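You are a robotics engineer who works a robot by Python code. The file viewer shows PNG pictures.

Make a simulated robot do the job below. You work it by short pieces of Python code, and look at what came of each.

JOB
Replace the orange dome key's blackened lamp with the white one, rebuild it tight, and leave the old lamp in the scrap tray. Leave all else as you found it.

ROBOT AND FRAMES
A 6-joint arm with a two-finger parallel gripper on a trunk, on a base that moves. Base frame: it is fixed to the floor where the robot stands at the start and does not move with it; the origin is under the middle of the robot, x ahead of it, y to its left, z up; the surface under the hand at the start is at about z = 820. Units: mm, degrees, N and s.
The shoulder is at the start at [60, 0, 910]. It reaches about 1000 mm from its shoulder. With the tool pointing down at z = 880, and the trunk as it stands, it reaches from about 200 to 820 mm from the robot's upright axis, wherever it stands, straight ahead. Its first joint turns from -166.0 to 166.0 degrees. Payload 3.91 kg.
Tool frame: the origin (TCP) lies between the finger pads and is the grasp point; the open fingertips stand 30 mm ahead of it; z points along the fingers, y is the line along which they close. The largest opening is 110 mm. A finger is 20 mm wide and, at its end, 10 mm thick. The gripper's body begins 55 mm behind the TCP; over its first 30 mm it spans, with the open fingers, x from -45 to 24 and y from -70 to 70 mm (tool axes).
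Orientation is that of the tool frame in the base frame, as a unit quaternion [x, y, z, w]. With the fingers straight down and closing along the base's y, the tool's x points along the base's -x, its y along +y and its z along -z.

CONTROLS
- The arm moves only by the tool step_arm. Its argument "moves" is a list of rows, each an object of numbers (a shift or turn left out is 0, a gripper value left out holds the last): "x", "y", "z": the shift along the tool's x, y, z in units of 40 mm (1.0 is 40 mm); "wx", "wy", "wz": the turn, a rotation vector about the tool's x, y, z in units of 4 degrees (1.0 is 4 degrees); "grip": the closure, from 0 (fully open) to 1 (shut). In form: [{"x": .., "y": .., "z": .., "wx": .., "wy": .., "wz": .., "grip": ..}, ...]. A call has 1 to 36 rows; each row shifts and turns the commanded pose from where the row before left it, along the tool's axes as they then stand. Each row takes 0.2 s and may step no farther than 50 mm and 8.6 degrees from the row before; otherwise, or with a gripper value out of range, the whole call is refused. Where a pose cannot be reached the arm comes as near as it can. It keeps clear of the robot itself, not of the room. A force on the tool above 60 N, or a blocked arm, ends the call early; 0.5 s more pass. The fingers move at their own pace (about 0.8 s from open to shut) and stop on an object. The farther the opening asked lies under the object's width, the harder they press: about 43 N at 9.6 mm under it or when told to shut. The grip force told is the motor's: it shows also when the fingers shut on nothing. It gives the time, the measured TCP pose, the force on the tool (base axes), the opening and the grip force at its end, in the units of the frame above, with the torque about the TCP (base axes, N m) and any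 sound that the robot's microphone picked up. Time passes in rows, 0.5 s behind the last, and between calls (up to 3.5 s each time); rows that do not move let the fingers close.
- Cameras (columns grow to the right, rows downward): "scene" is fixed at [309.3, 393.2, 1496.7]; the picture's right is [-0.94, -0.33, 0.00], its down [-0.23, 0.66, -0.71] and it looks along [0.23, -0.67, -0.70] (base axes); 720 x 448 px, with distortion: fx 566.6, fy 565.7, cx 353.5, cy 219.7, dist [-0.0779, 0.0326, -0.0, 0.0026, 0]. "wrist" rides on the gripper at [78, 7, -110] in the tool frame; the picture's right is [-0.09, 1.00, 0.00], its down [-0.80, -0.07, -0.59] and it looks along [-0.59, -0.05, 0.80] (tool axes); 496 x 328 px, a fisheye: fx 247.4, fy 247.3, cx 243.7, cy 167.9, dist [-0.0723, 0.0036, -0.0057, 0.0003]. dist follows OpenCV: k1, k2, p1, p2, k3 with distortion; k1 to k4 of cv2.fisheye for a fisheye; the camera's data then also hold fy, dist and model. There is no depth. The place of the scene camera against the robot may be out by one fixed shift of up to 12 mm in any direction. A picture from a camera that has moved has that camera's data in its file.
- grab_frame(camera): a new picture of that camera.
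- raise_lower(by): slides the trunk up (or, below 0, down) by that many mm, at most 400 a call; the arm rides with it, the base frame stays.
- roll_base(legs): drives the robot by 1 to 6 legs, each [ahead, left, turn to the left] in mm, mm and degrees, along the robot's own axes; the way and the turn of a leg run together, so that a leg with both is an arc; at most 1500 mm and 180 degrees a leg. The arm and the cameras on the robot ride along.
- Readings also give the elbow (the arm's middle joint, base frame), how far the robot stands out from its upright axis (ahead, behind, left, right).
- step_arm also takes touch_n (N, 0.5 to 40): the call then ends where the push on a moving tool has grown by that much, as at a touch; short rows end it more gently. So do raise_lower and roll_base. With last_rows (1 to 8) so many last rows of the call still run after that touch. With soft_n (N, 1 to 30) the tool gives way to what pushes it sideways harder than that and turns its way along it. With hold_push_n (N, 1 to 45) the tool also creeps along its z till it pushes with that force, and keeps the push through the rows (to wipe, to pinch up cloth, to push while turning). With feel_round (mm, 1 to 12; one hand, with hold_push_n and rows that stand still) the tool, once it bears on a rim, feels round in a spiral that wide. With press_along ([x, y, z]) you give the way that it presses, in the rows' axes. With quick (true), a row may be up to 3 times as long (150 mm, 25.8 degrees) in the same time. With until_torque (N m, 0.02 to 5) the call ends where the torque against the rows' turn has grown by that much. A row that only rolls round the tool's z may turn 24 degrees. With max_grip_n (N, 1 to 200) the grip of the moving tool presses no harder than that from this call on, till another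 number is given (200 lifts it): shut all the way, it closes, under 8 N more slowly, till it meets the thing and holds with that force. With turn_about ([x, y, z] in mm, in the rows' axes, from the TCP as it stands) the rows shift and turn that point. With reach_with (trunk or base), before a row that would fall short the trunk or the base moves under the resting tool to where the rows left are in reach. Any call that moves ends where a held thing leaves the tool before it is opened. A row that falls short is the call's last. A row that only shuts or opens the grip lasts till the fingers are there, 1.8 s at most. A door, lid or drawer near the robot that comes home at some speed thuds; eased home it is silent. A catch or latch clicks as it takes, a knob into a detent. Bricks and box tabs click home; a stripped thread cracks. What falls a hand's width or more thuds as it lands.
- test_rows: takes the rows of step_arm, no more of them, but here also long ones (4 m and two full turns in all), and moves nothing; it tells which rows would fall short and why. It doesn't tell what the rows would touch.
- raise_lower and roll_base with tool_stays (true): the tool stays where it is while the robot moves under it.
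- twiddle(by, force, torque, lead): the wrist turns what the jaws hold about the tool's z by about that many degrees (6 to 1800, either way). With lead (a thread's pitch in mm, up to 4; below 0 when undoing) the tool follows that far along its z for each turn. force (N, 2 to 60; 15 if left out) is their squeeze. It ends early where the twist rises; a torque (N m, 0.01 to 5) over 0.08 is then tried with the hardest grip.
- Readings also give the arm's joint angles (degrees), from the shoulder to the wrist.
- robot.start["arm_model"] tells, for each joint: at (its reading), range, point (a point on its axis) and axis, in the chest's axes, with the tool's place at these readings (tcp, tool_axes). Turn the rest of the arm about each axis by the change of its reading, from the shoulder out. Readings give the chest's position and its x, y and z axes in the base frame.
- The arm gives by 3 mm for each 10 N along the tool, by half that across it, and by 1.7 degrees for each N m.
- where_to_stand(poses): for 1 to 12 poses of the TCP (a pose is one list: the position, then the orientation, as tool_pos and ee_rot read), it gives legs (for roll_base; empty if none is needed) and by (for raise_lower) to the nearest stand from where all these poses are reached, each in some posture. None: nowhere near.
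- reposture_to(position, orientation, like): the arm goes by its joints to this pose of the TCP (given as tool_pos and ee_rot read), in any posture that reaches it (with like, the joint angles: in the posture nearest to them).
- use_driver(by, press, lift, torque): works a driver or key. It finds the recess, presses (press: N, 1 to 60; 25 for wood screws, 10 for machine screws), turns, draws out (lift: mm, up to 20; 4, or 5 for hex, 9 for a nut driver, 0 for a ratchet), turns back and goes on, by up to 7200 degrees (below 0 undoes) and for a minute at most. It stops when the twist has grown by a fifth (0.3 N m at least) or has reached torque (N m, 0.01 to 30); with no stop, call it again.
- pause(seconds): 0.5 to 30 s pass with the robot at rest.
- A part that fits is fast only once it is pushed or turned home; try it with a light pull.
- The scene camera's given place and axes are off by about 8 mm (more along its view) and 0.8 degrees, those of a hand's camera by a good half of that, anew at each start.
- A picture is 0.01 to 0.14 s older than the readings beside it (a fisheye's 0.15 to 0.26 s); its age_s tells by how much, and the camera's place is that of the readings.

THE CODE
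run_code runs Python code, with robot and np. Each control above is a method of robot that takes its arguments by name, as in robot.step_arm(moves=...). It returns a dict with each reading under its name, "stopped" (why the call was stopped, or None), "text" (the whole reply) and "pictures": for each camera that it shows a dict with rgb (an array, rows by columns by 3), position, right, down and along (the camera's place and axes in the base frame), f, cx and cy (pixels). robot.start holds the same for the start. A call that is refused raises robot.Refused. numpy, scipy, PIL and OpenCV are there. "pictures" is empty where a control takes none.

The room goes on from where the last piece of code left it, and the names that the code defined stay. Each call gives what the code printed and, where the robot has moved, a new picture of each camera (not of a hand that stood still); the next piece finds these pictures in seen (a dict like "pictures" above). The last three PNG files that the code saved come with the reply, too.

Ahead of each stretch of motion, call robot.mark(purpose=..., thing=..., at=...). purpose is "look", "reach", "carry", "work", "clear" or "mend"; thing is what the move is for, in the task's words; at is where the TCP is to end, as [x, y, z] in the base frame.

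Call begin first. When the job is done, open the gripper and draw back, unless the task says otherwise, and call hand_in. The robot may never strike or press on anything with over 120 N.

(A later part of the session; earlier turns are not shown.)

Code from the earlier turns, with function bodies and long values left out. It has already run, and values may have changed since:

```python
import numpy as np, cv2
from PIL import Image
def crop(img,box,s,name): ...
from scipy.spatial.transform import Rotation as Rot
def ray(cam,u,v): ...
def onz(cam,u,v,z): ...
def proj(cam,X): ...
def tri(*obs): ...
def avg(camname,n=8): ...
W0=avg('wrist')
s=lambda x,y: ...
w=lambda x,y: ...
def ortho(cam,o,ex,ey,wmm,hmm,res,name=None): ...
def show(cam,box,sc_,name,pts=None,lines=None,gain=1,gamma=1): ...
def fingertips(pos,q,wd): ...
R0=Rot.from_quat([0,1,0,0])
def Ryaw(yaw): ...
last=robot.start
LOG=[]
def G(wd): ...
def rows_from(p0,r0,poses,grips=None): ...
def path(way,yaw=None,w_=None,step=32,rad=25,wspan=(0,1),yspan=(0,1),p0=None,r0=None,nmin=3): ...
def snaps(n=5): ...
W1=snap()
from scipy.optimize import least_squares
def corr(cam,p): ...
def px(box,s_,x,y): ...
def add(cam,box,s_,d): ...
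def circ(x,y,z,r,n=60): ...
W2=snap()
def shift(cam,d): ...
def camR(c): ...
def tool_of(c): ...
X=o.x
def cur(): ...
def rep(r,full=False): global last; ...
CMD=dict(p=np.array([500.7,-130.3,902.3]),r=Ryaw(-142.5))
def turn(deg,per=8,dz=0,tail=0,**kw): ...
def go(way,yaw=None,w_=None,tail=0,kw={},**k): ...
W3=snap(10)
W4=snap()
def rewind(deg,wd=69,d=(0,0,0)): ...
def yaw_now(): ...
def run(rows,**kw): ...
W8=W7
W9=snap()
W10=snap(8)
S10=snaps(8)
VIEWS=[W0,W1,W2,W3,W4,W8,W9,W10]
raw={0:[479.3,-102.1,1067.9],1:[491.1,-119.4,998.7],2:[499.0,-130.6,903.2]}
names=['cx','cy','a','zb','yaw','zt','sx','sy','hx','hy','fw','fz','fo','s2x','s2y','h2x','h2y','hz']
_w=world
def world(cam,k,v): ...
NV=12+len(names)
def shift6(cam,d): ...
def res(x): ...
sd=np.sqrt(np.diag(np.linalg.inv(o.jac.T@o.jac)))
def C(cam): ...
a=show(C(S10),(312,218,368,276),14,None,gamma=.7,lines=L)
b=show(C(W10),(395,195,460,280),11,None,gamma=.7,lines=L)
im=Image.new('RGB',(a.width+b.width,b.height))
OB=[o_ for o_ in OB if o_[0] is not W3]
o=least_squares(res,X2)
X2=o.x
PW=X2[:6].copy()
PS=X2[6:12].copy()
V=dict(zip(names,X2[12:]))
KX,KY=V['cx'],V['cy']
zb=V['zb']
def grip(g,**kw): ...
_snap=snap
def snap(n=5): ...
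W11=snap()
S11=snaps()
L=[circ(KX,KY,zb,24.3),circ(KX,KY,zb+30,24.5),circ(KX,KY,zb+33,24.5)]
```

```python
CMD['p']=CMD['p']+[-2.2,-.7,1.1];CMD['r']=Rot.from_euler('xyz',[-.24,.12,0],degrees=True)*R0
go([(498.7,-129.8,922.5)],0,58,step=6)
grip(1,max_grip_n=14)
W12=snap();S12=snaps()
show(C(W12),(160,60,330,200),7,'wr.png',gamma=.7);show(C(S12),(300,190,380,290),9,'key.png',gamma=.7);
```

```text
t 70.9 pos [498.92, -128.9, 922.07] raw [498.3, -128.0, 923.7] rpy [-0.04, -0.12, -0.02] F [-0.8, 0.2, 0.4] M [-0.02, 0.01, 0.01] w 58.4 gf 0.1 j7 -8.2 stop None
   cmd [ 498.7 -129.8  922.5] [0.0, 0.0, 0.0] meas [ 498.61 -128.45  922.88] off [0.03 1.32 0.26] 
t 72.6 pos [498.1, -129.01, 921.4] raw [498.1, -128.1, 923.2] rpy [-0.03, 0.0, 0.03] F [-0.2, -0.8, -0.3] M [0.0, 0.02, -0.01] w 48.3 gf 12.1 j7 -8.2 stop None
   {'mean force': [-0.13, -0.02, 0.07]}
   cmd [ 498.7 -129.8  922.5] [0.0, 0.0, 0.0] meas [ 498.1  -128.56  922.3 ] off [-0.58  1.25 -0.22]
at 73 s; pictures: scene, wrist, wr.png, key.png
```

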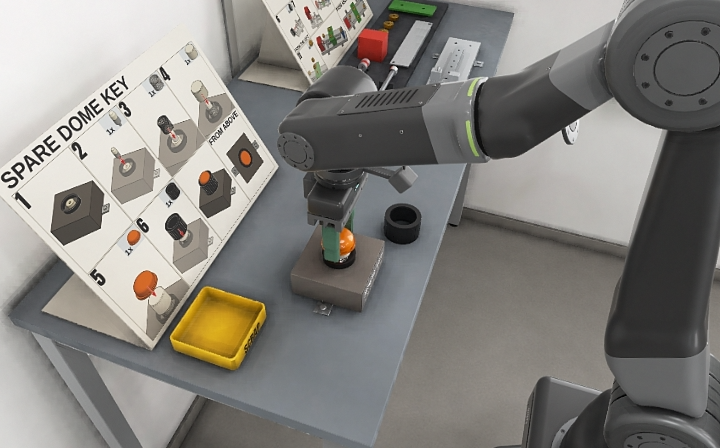

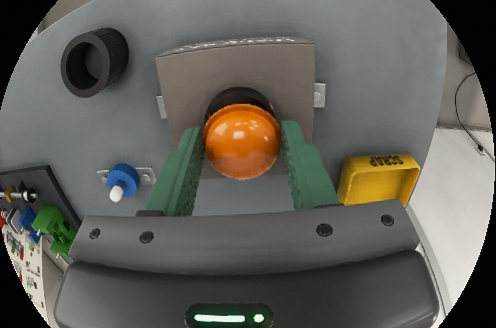

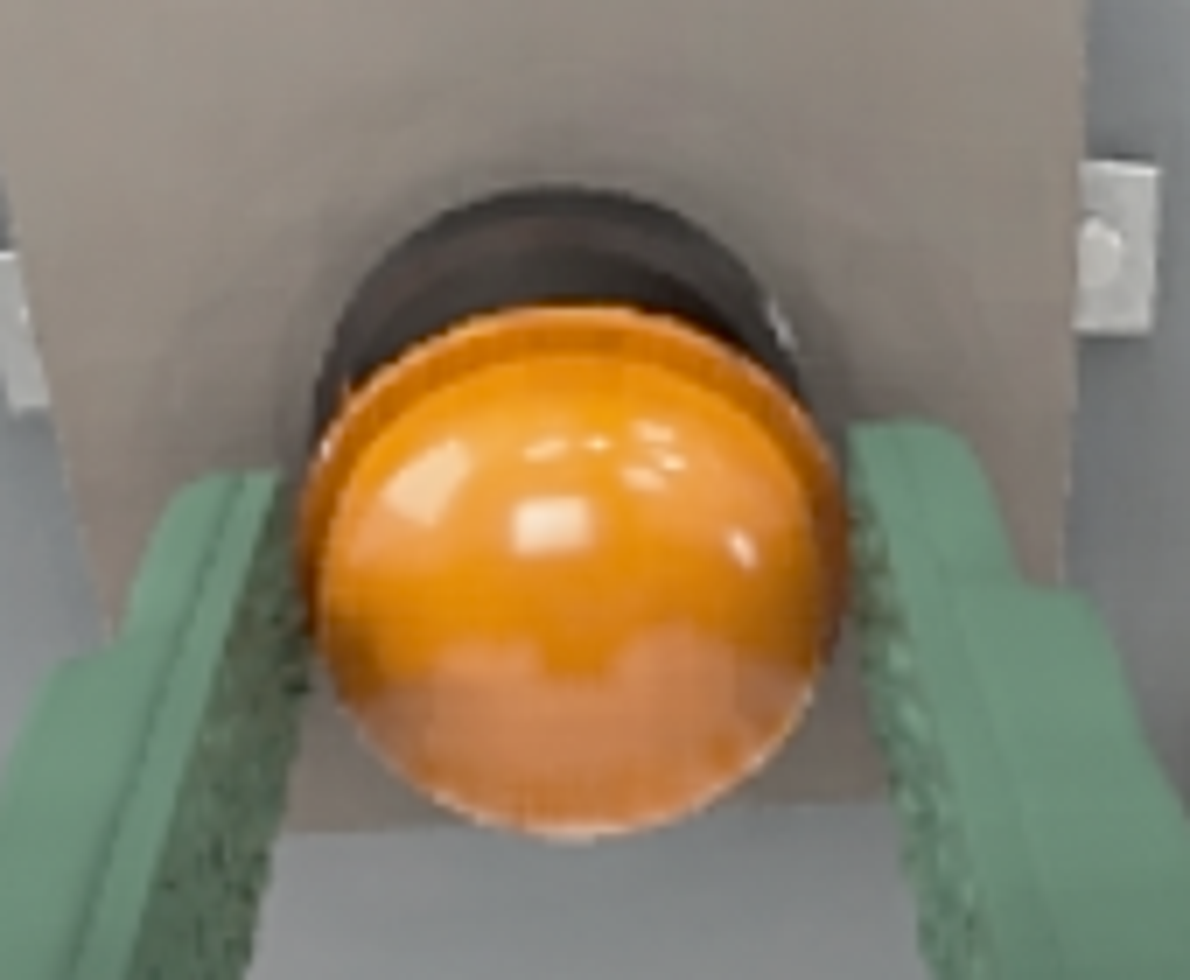

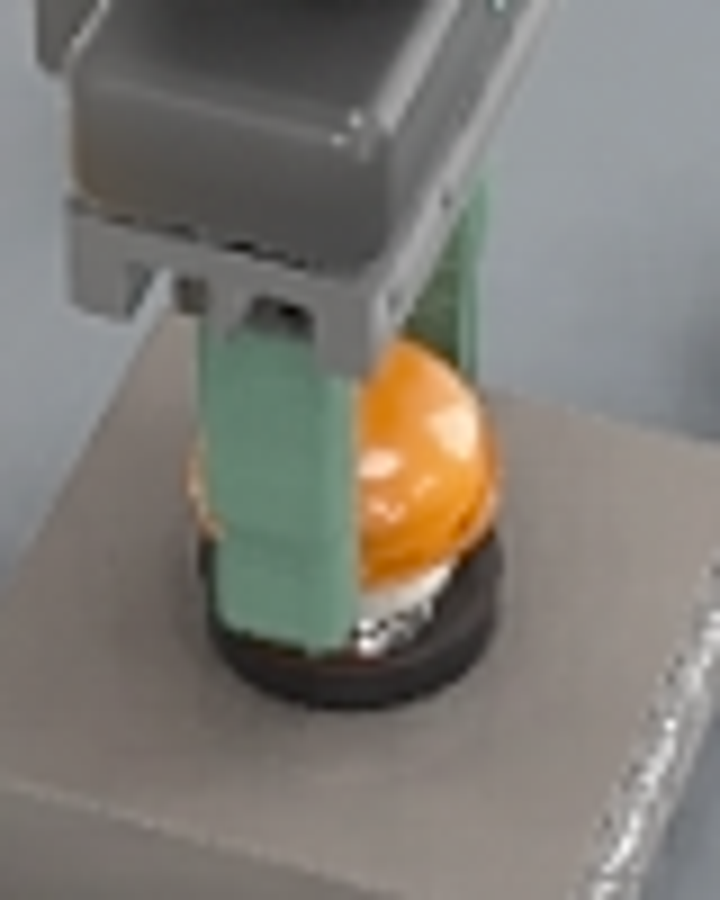

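```python
DOME_OFF=dict(cmd=CMD['p'].copy(),m=last['m'].copy(),W=W12)
robot.mark(purpose='carry',thing="the orange dome, off the key and onto the bench",at=[430,10,850])
go([CMD['p']+[0,0,28]],step=6)
W13=snap();S13=snaps()
show(C(W13),(160,60,330,200),7,'wr.png',gamma=.7);show(C(S13),(300,190,380,290),9,'key.png',gamma=.7);
```

```text
t 74.4 pos [498.9, -128.28, 950.64] raw [498.8, -129.3, 951.0] rpy [0.0, -0.11, 0.01] F [0.5, 0.7, -0.1] M [0.01, 0.02, -0.03] w 48.3 gf 11.9 j7 -8.2 stop None
   cmd [ 498.7 -129.8  950.5] [0.0, 0.0, 0.0] meas [ 498.85 -128.79  950.82] off [0.08 0.9  0.35]
at 74 s; pictures: scene, wrist, wr.png, key.png
```

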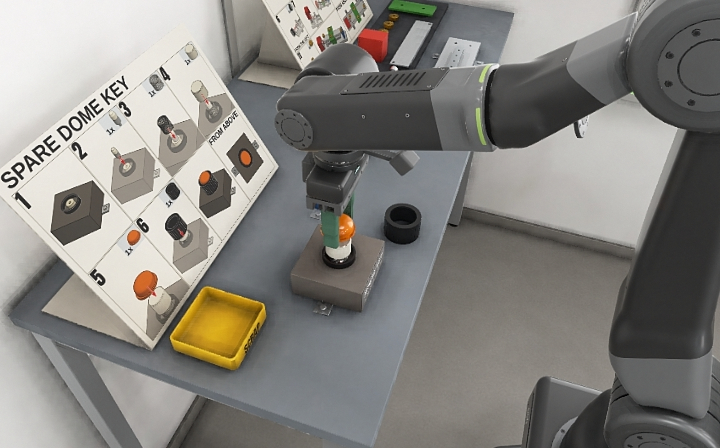

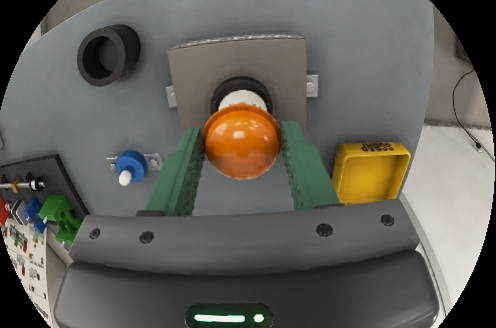

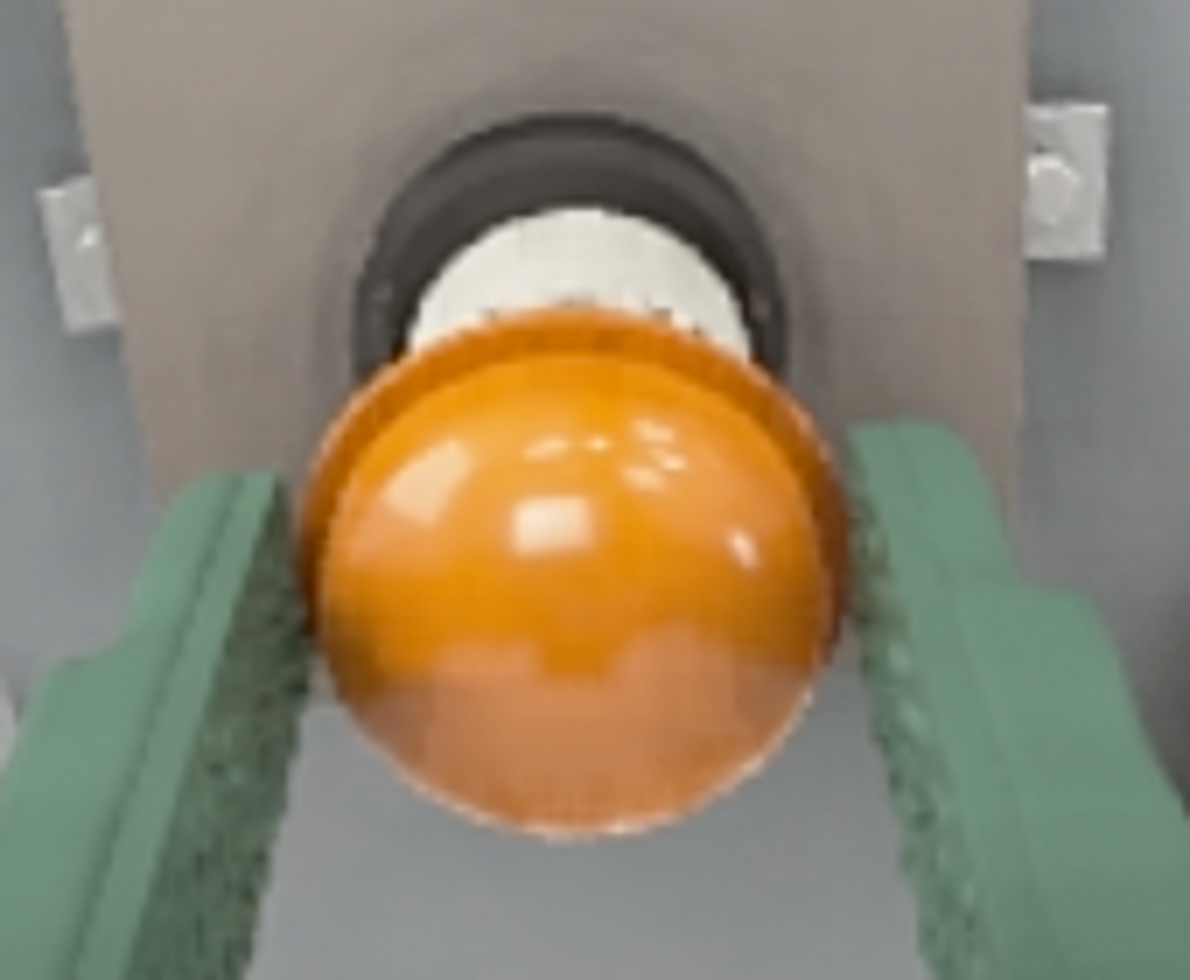

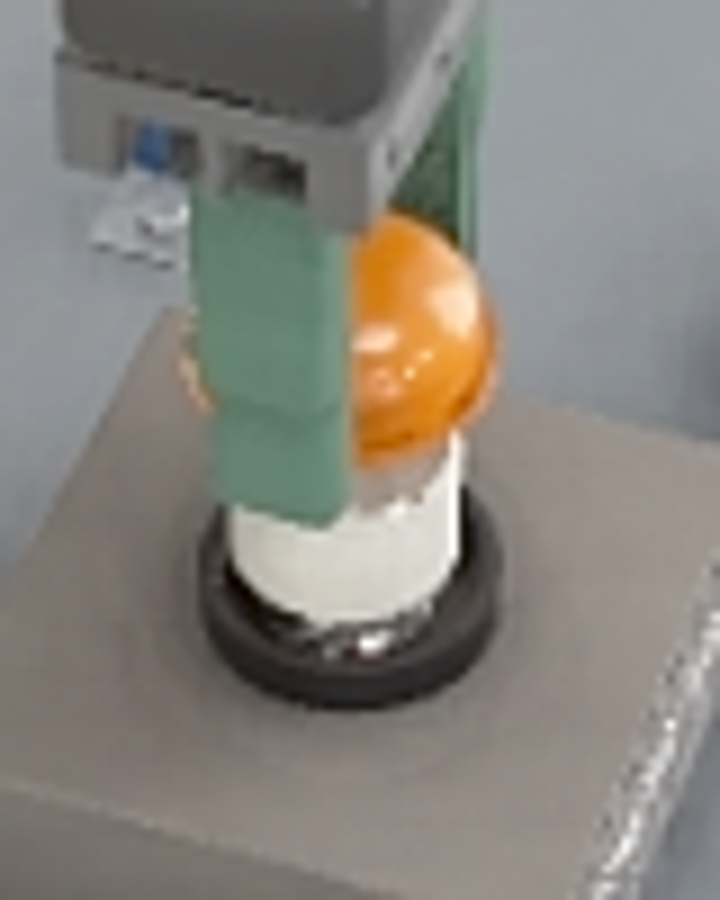

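```python
go([(430,12,953),(430,12,855)],0,rad=55)
go([(430,12,846)],step=1.3,kw=dict(touch_n=2))
W14=snap();S14=snaps(8)
show(C(W14),(160,60,330,200),7,'wr.png',gamma=.7)
L=[circ(KX,KY+1,zb,24.3),circ(KX,KY+1,zb+16,17.5),circ(KX,KY+1,zb+40,17.5)]
a=show(C(S14),(312,218,368,276),14,None,gamma=1);b=show(C(S14),(312,218,368,276),14,None,gamma=1,lines=L)
im=Image.new('RGB',(a.width*2,a.height));im.paste(a,(0,0));im.paste(b,(a.width,0));im.save('key.png')
```

```text
t 77.4 pos [431.19, 14.76, 855.66] raw [430.6, 14.4, 855.8] rpy [0.28, 0.01, 0.01] F [-0.3, 0.2, -0.2] M [0.01, 0.02, -0.01] w 48.3 gf 12.1 j7 11.9 stop None
   cmd [430.  12. 855.] [0.0, 0.0, 0.0] meas [430.9   14.58 855.73] off [0.94 2.55 0.79] 
t 79.5 pos [431.16, 13.74, 849.65] raw [431.3, 14.5, 849.8] rpy [0.15, 0.03, 0.04] F [1.5, 0.0, 0.7] M [-0.04, -0.04, 0.05] w 48.3 gf 12.2 j7 11.9 stop stopped in row 8: the force on the tool changed by as much as was asked; the commanded pose now lies on the row's line, as far along as the tool got
   {'stopped in row 8': "the force on the tool changed by as much as was asked; the commanded pose now lies on the row's line, as far along as the tool got"}
   cmd [430.  12. 846.] [0.0, 0.0, 0.0] meas [431.23  14.12 849.72] off [1.01 2.12 3.51] (STALE)
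at 80 s; pictures: scene, wrist, wr.png, key.png
```

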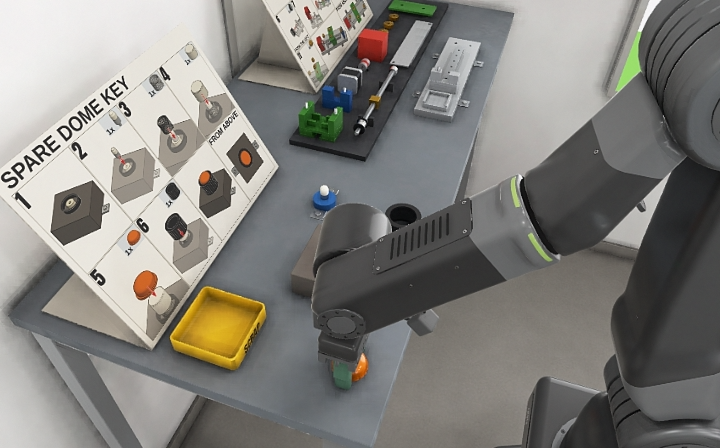

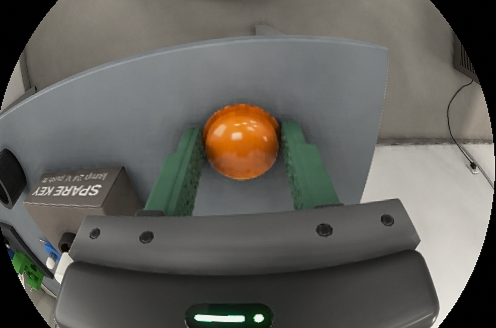

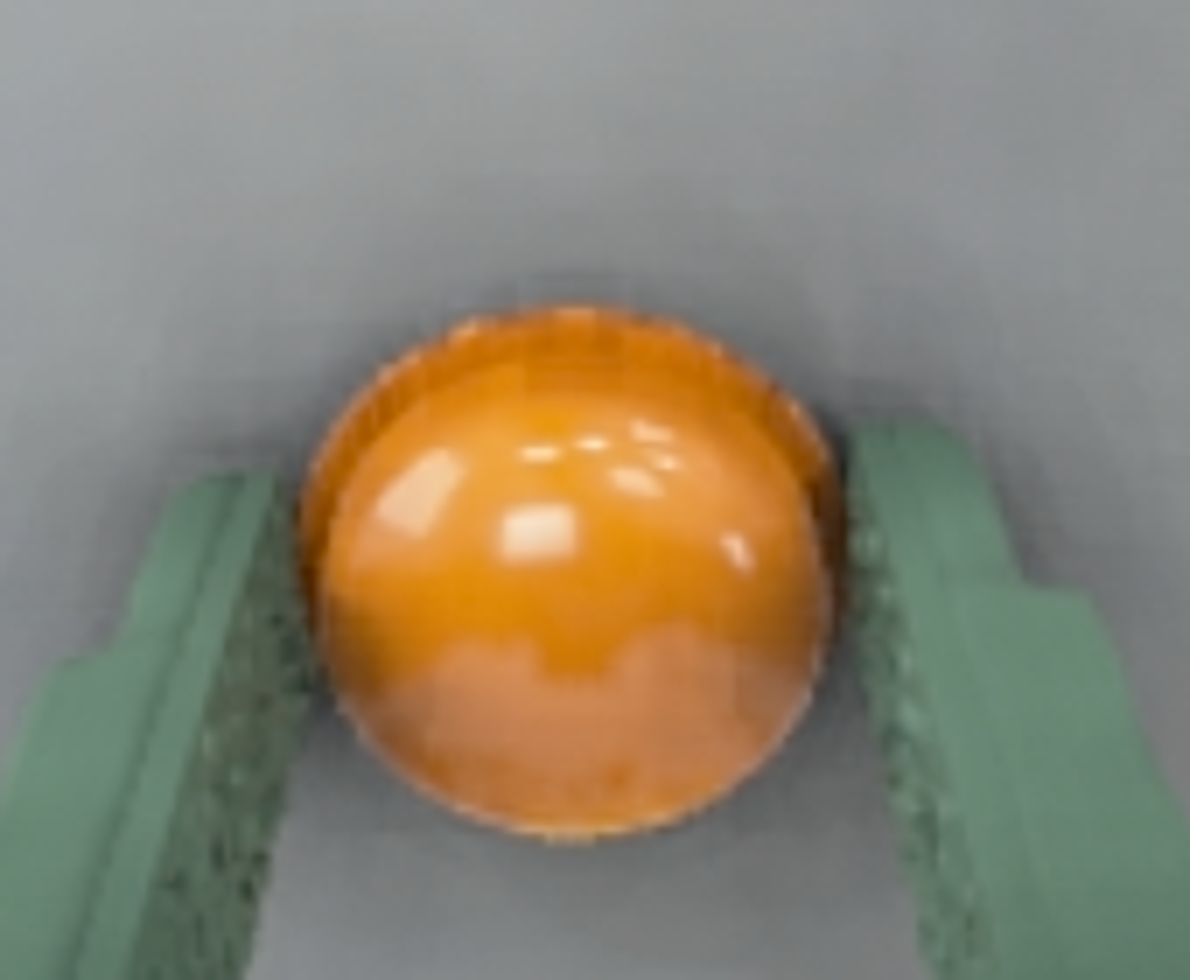

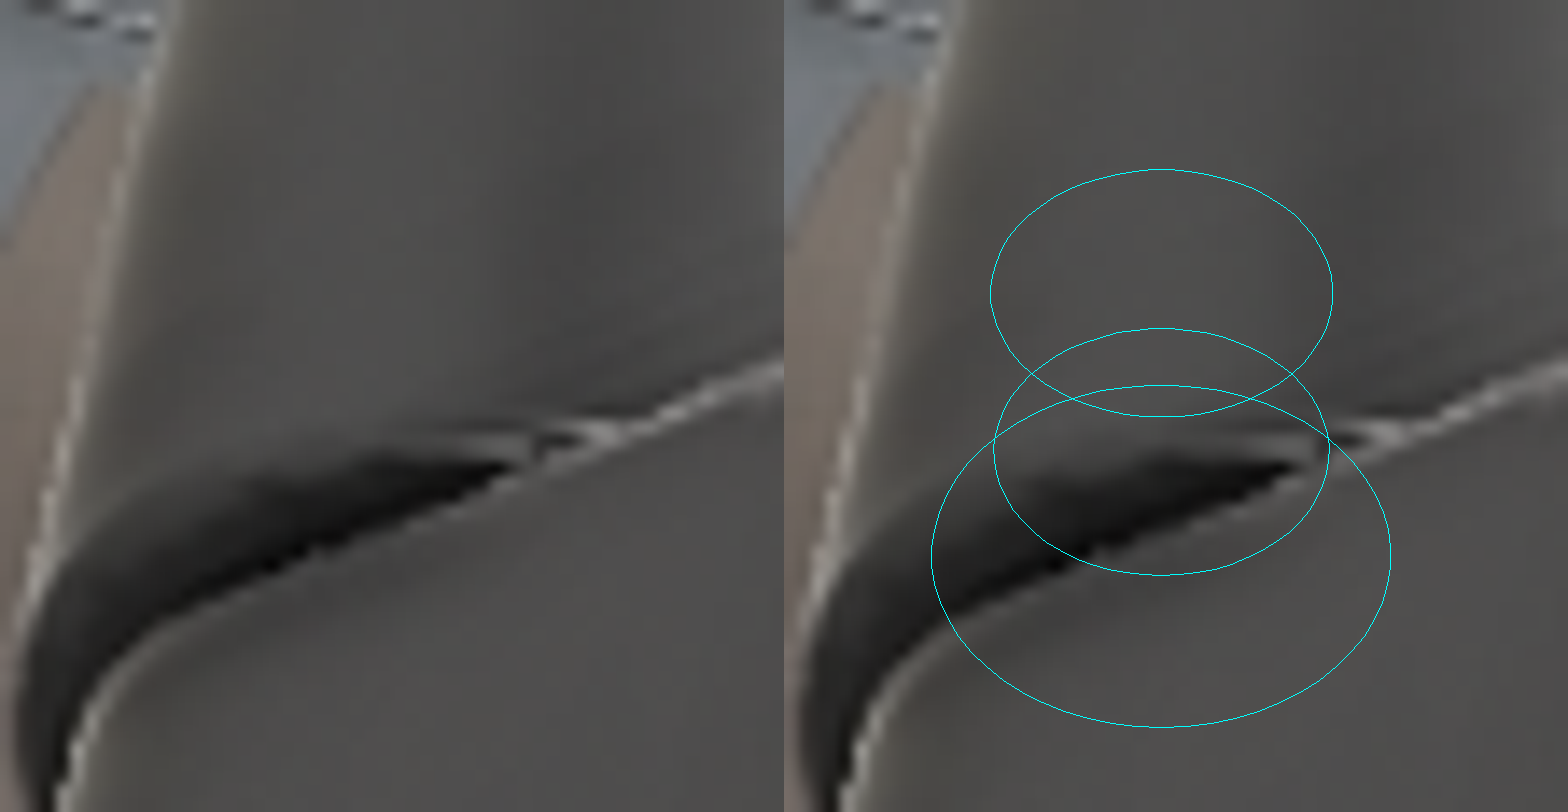

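```python
DOME_PARK=dict(m=last['m'].copy(),W=W14)
CMD['p']=np.array([430,12,849.2])
robot.mark(purpose='clear',thing="the orange dome",at=[431,14,900])
grip(G(58))
W15=snap()
robot.mark(purpose='reach',thing="the white plunger",at=[499,-129,913])
go([(430,12,950),(498.9,-129.3,950),(498.9,-129.3,936)],0,rad=45,tail=1)
W16=snap();S16=snaps()
L=[circ(KX,KY,zb,24.3),circ(KX,KY+1,zb+16,17.5),circ(KX,KY+1,zb+39,17.5)]
show(C(W16),(160,60,330,200),7,'wr.png',gamma=1,lines=L);show(C(S16),(300,190,380,290),9,'key.png',gamma=1,lines=L);
```

```text
t 80.3 pos [430.6, 13.77, 849.61] raw [430.8, 13.1, 850.0] rpy [0.09, 0.06, 0.06] F [-0.2, 1.8, 0.9] M [-0.04, 0.01, 0.01] w 57.7 gf 0.0 j7 12.0 stop None
   {'mean force': [0.81, 1.0, 1.3]}
   cmd [430.   12.  849.2] [0.0, 0.0, 0.0] meas [430.7   13.43 849.8 ] off [0.58 1.28 0.22] 
t 82.9 pos [499.27, -128.8, 936.9] raw [500.6, -127.2, 937.8] rpy [0.19, 0.13, 0.18] F [0.9, 0.6, 0.9] M [-0.03, 0.02, -0.03] w 58.2 gf 0.1 j7 -8.3 stop None
   cmd [ 498.9 -129.3  936. ] [0.0, 0.0, 0.0] meas [ 499.94 -128.    937.35] off [0.9  1.21 1.08]
at 83 s; pictures: scene, wrist, wr.png, key.png
```

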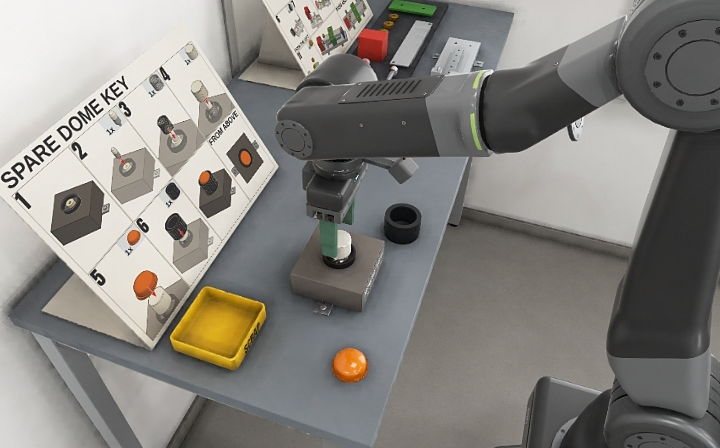

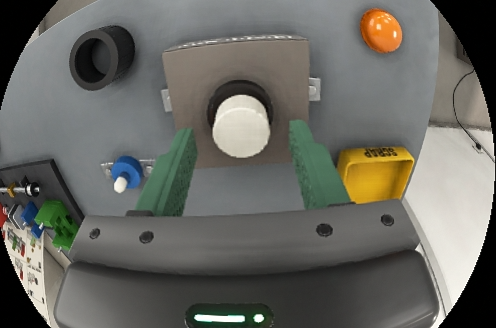

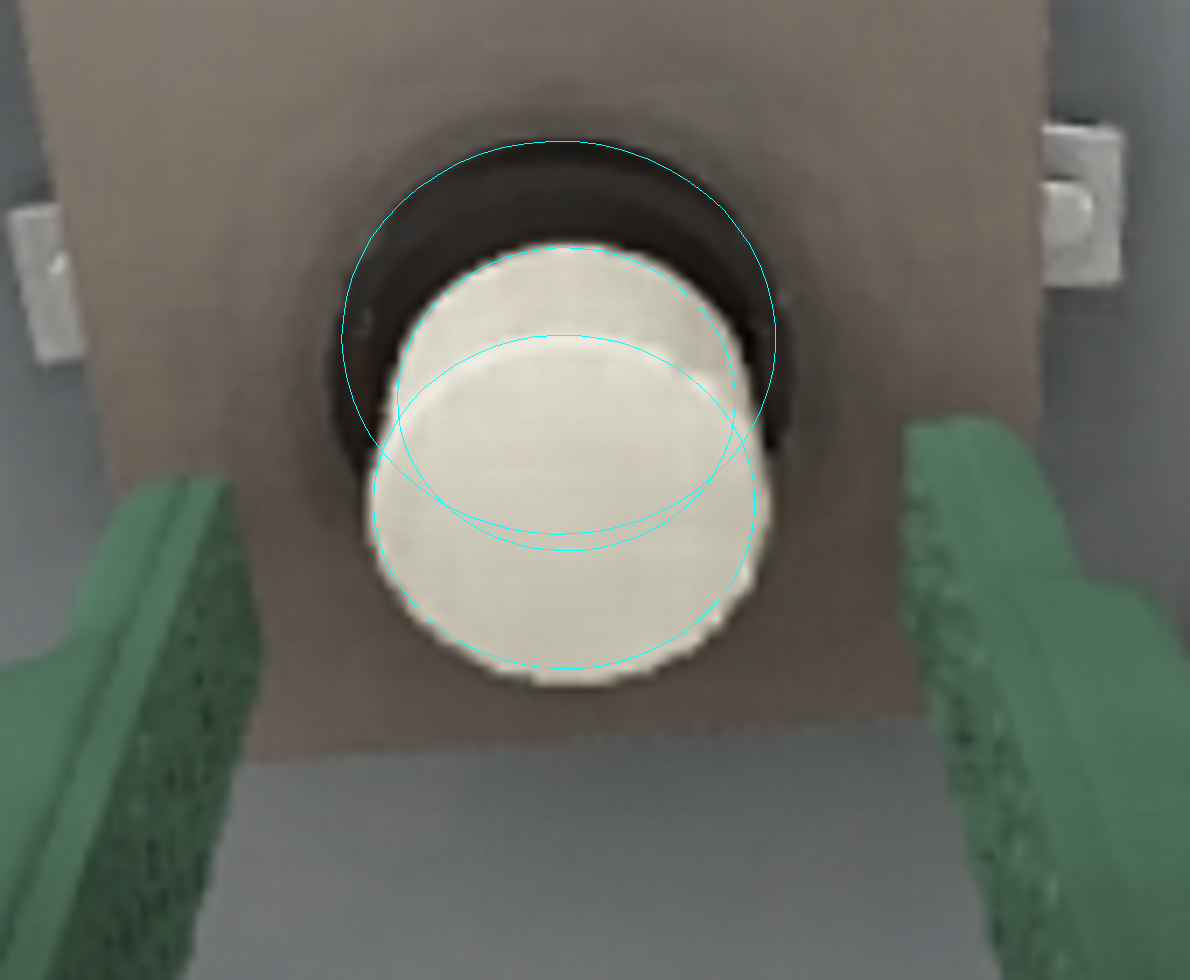

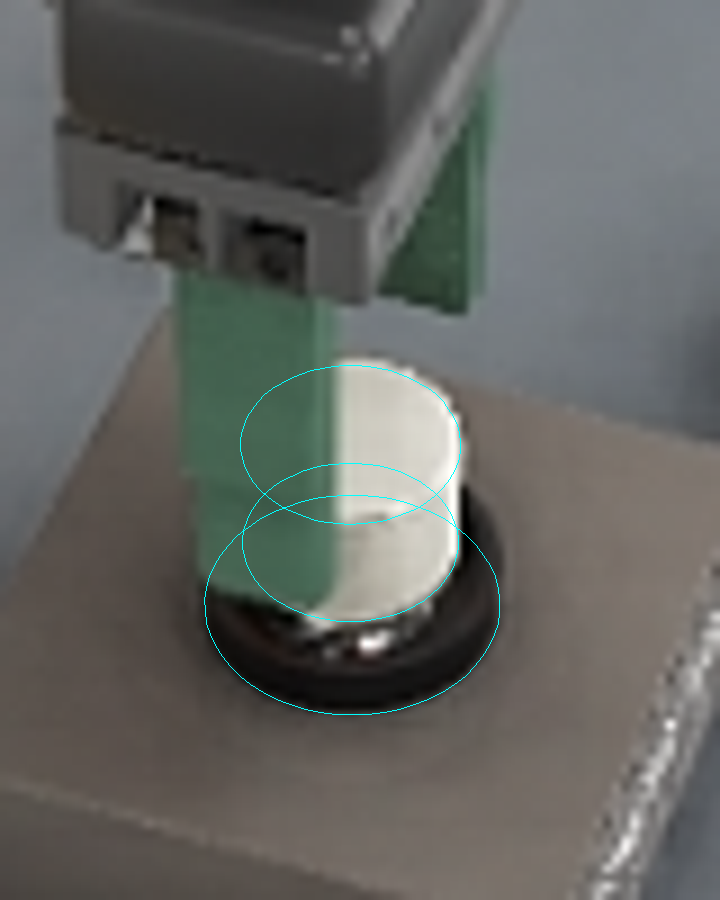

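```python
CMD['p']=CMD['p']+[.8,1.2,.7]
go([(499.2,-128.4,914)],0,47,step=10)
grip(1,max_grip_n=14)
W17=snap()
PL_OFF=dict(cmd=CMD['p'].copy(),m=last['m'].copy(),W=W17)
robot.mark(purpose='carry',thing="the white plunger, off the key and onto the bench",at=[487,12,854])
if 33<last['width']<39:
    go([CMD['p']+[0,0,36]],step=7)
W18=snap();S18=snaps()
a=show(C(W17),(180,60,310,200),5,None);b=show(C(W18),(180,60,310,200),5,None)
im=Image.new('RGB',(a.width*2,a.height));im.paste(a,(0,0));im.paste(b,(a.width,0));im.save('wr.png')
show(C(S18),(300,190,380,290),9,'key.png');
```

```text
t 84.1 pos [497.34, -128.36, 913.56] raw [498.4, -128.7, 914.4] rpy [0.47, -0.22, 0.1] F [0.1, 0.1, 0.1] M [0.01, 0.01, -0.03] w 47.8 gf 0.0 j7 -8.6 stop None
   cmd [ 499.2 -128.4  914. ] [0.0, 0.0, 0.0] meas [ 497.87 -128.53  913.98] off [-1.34 -0.14 -0.05] 
t 85.3 pos [499.1, -128.02, 913.48] raw [498.3, -128.6, 914.5] rpy [0.18, -0.15, 0.17] F [0.6, -0.6, -0.2] M [0.02, 0.01, 0.01] w 36.2 gf 12.4 j7 -8.4 stop None
   {'mean force': [-0.17, 0.17, 0.27]}
   cmd [ 499.2 -128.4  914. ] [0.0, 0.0, 0.0] meas [ 498.7  -128.31  913.99] off [-0.47  0.06 -0.09] 
t 87.0 pos [499.74, -127.66, 949.62] raw [498.3, -126.7, 949.9] rpy [0.16, -0.17, 0.1] F [-0.6, -0.2, -0.3] M [0.01, -0.01, -0.01] w 36.2 gf 12.0 j7 -8.3 stop None
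   cmd [ 499.2 -128.4  950. ] [0.0, 0.0, 0.0] meas [ 499.02 -127.18  949.76] off [-0.09  1.25 -0.15]
at 87 s; pictures: scene, wrist, wr.png, key.png
```

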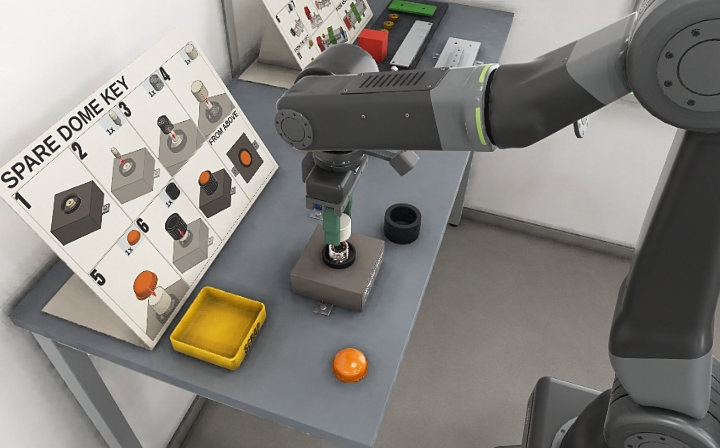

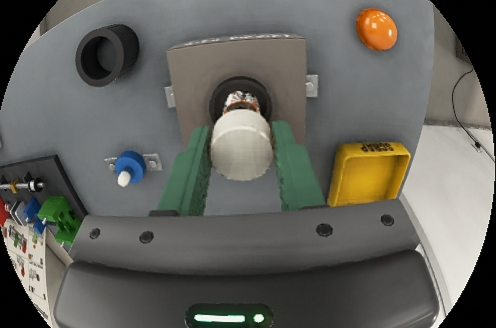

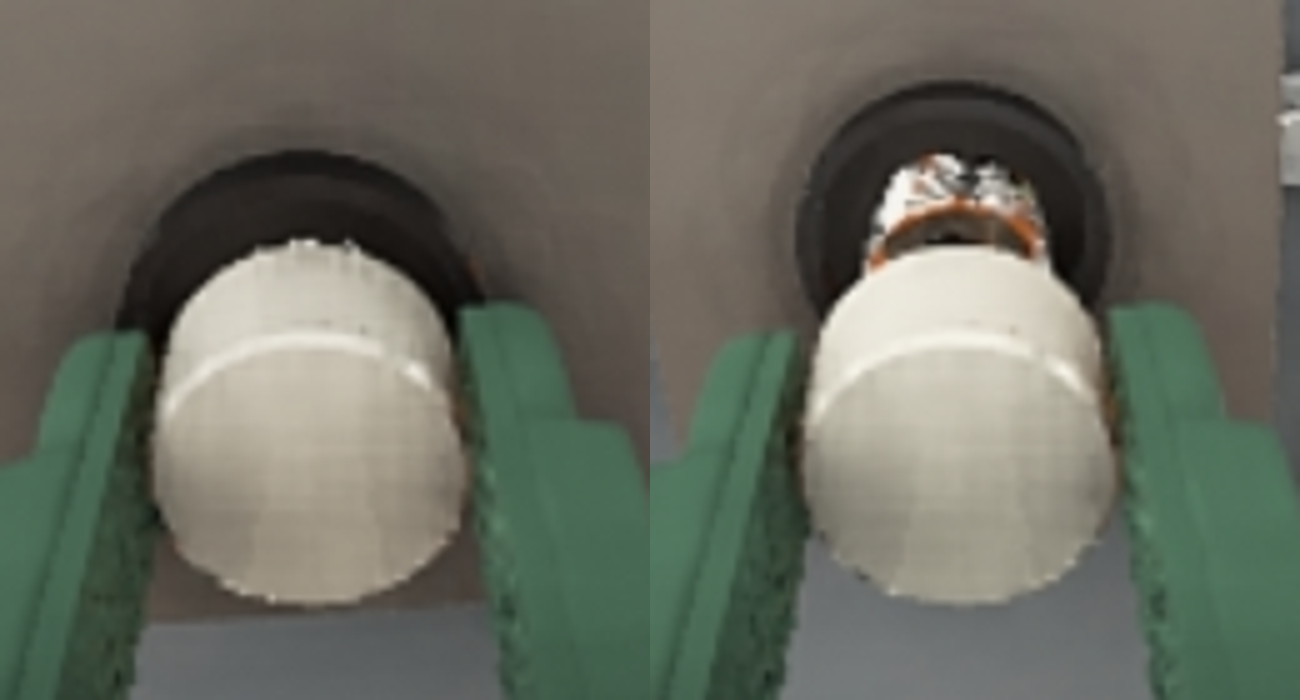

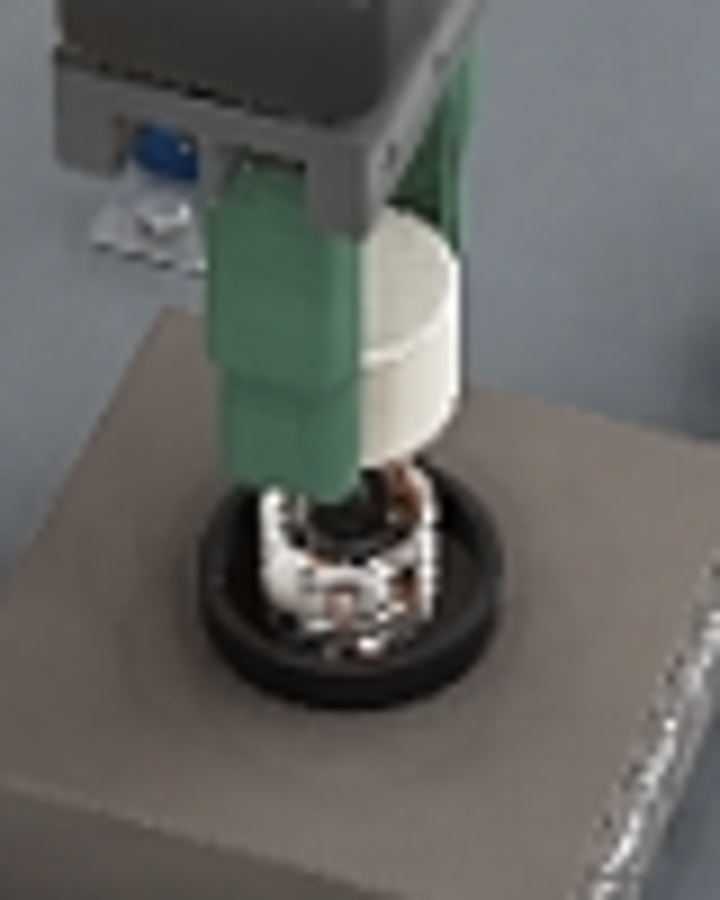

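```python
go([(486,10,952),(486,10,859)],0,rad=55)
go([(486,10,850)],step=1.3,kw=dict(touch_n=2))
W19=snap()
PL_PARK=dict(m=last['m'].copy(),W=W19)
print(last['stopped'])
if last['stopped'] and abs(last['m'][2]-854)<3:
    CMD['p']=last['m'].copy()
    robot.mark(purpose='clear',thing="the white plunger",at=[487,12,900])
    grip(G(47))
    W20=snap()
    robot.mark(purpose='reach',thing="the spring",at=[499,-129,908])
    go([(CMD['p'][0],CMD['p'][1],945),(499,-129.3,945),(499,-129.3,932)],0,rad=45,tail=1)
    W21=snap();S21=snaps()
    L=[circ(KX,KY,zb,24.3),circ(KX,KY+1,zb+28,14)]
    show(C(W21),(190,70,300,170),10,'wr.png',gamma=.8,lines=L);show(C(S21),(300,190,380,290),9,'key.png',gamma=1,lines=L);
```

```text
t 89.2 pos [486.81, 9.19, 858.84] raw [486.3, 9.9, 859.4] rpy [0.15, -0.11, -0.07] F [0.2, -1.0, -0.5] M [0.0, 0.02, 0.03] w 36.2 gf 12.4 j7 9.8 stop None
   cmd [486.  10. 859.] [0.0, 0.0, 0.0] meas [486.56   9.54 859.12] off [ 0.53 -0.31  0.27] 
t 91.5 pos [487.03, 9.69, 852.85] raw [487.1, 9.8, 853.7] rpy [0.1, -0.12, 0.08] F [-0.1, 1.0, -0.8] M [0.01, 0.05, 0.02] w 36.2 gf 12.2 j7 9.8 stop stopped in row 9: the force on the tool changed by as much as was asked; the commanded pose now lies on the row's line, as far along as the tool got
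   {'stopped in row 9': "the force on the tool changed by as much as was asked; the commanded pose now lies on the row's line, as far along as the tool got"}
   cmd [486.  10. 850.] [0.0, 0.0, 0.0] meas [487.06   9.75 853.28] off [ 1.08 -0.4   3.52] (STALE)
stopped in row 9: the force on the tool changed by as much as was asked; the commanded pose now lies on the row's line, as far along as the tool got
t 92.2 pos [486.73, 9.49, 852.28] raw [485.9, 9.8, 853.9] rpy [0.1, -0.06, 0.08] F [-0.1, -0.7, 0.3] M [-0.01, -0.01, -0.03] w 47.4 gf 0.0 j7 9.8 stop None
   {'mean force': [-0.24, 0.37, 0.03]}
   cmd [487.06   9.75 853.28] [0.0, 0.0, 0.0] meas [486.32   9.64 853.09] off [-0.71 -0.16 -0.19] 
t 94.6 pos [498.75, -129.97, 931.09] raw [498.4, -129.7, 930.5] rpy [0.17, -0.08, -0.0] F [0.1, 0.2, -0.4] M [-0.01, 0.03, -0.01] w 47.4 gf 0.1 j7 -8.6 stop None
   cmd [ 499.  -129.3  932. ] [0.0, 0.0, 0.0] meas [ 498.58 -129.83  930.8 ] off [-0.44 -0.56 -1.08]
at 95 s; pictures: scene, wrist, wr.png, key.png
```

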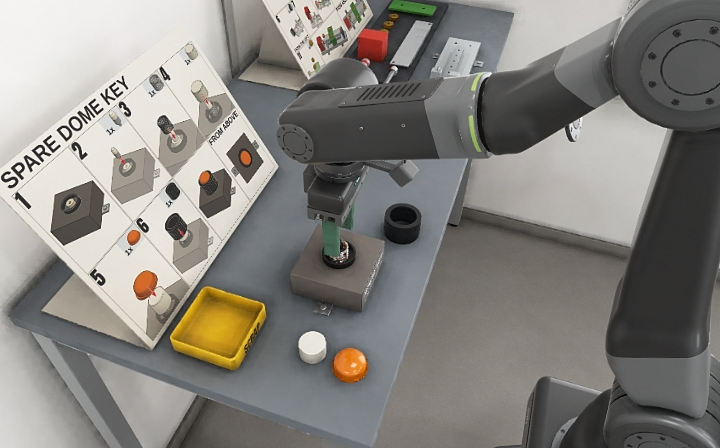

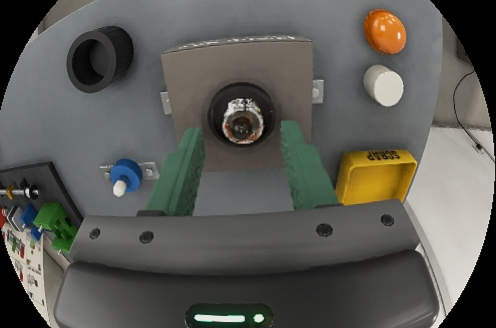

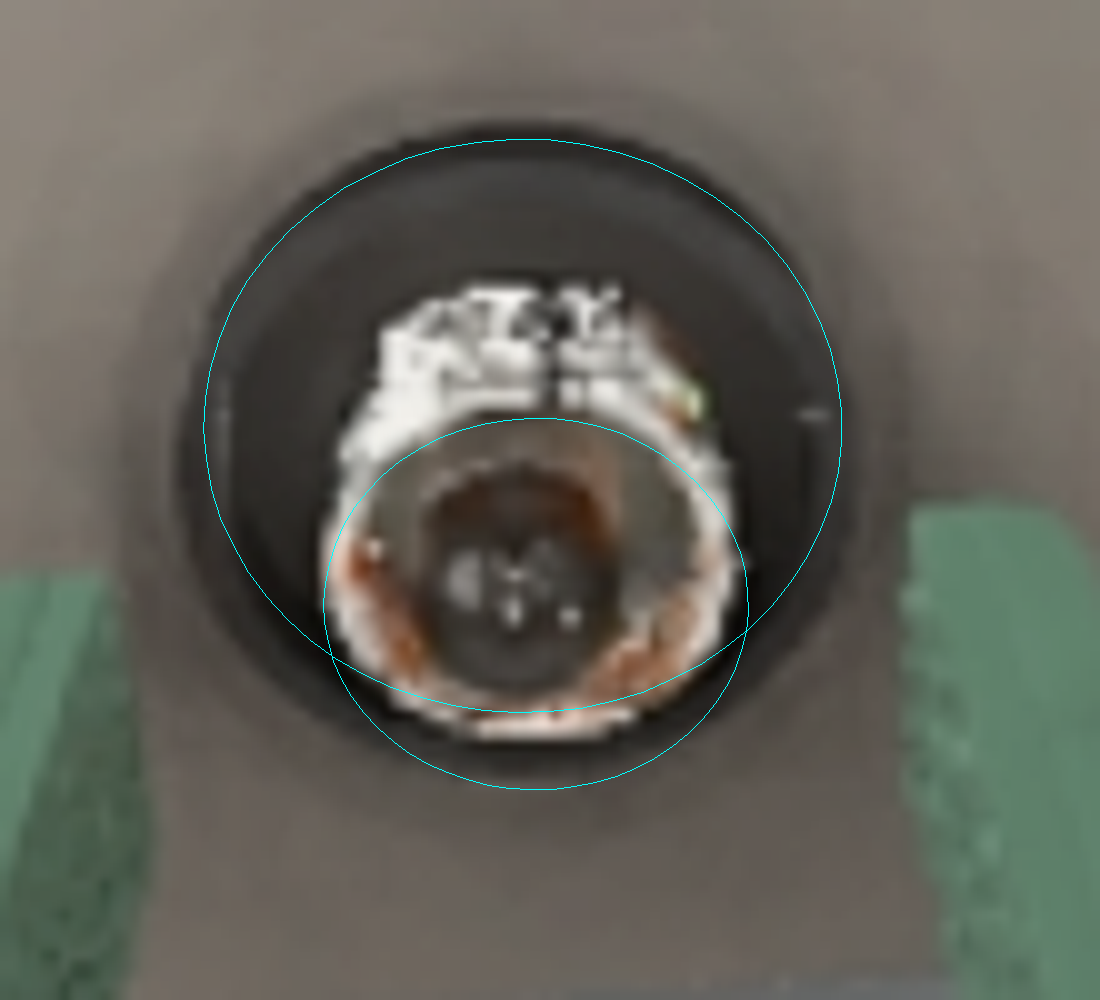

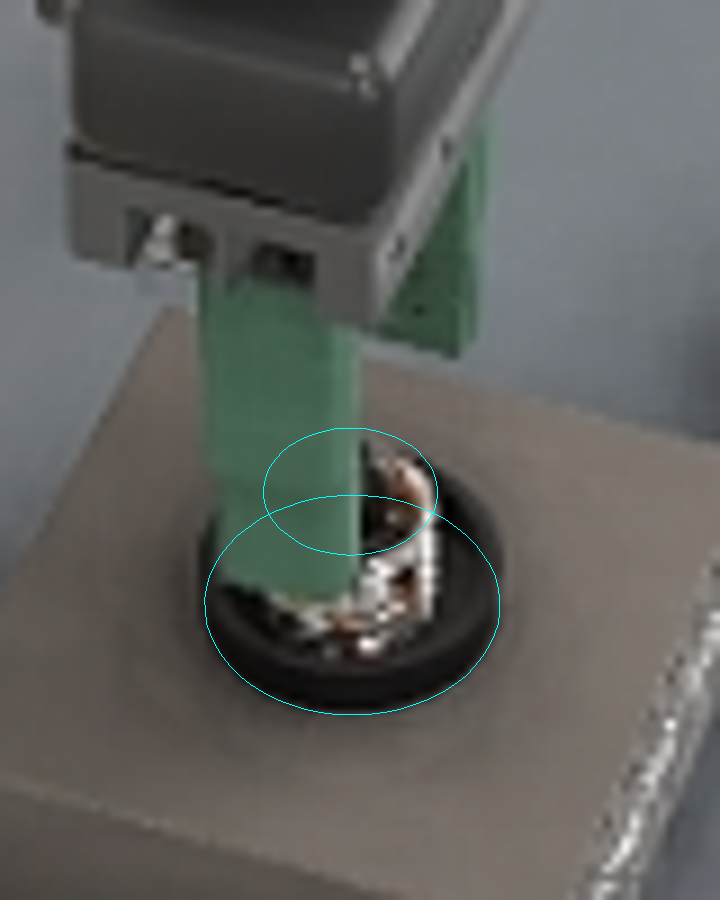

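```python
CMD['p']=CMD['p']+[-.4,-.3,-.7]
go([(498.6,-129.2,909)],0,40,step=10)
grip(1,max_grip_n=10)
W22=snap()
SP_OFF=dict(cmd=CMD['p'].copy(),m=last['m'].copy(),W=W22)
robot.mark(purpose='carry',thing="the spring, off the key and onto the bench",at=[537,10,865])
if 24<last['width']<31:
    go([CMD['p']+[0,0,42]],step=7,kw=dict(touch_n=4))
W23=snap();S23=snaps()
a=show(C(W22),(190,70,300,190),6,None,gamma=.8);b=show(C(W23),(190,70,300,190),6,None,gamma=.8)
im=Image.new('RGB',(a.width*2,a.height));im.paste(a,(0,0));im.paste(b,(a.width,0));im.save('wr.png')
show(C(S23),(300,190,380,290),9,'key.png',gamma=.8);
```

```text
t 96.3 pos [498.39, -127.81, 909.54] raw [498.8, -128.5, 909.3] rpy [0.31, 0.17, 0.08] F [0.3, -0.6, 0.3] M [-0.02, -0.01, 0.01] w 44.4 gf 0.0 j7 -8.4 stop None
   cmd [ 498.6 -129.2  909. ] [0.0, 0.0, 0.0] meas [ 498.6  -128.16  909.42] off [-0.05  1.13  0.33] 
t 97.8 pos [498.02, -129.27, 909.23] raw [498.2, -129.1, 910.5] rpy [0.04, 0.05, 0.12] F [-0.5, -2.0, 0.3] M [-0.06, 0.03, -0.02] w 27.7 gf 11.6 j7 -8.3 stop None
   {'mean force': [-0.08, -0.51, -0.14]}
   cmd [ 498.6 -129.2  909. ] [0.0, 0.0, 0.0] meas [ 498.11 -129.18  909.86] off [-0.48  0.09  0.91] 
t 99.2 pos [498.54, -127.62, 917.86] raw [499.4, -127.9, 919.1] rpy [0.17, 0.09, 0.05] F [-0.1, 0.5, 1.0] M [0.0, 0.0, 0.03] w 27.8 gf 11.2 j7 -8.3 stop stopped in row 4: the force on the tool changed by as much as was asked; the commanded pose now lies on the row's line, as far along as the tool got
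   {'stopped in row 4': "the force on the tool changed by as much as was asked; the commanded pose now lies on the row's line, as far along as the tool got"}
   cmd [ 498.6 -129.2  951. ] [0.0, 0.0, 0.0] meas [ 498.97 -127.76  918.48] off [  0.39   1.36 -32.82] (STALE)
at 99 s; pictures: scene, wrist, wr.png, key.png
```

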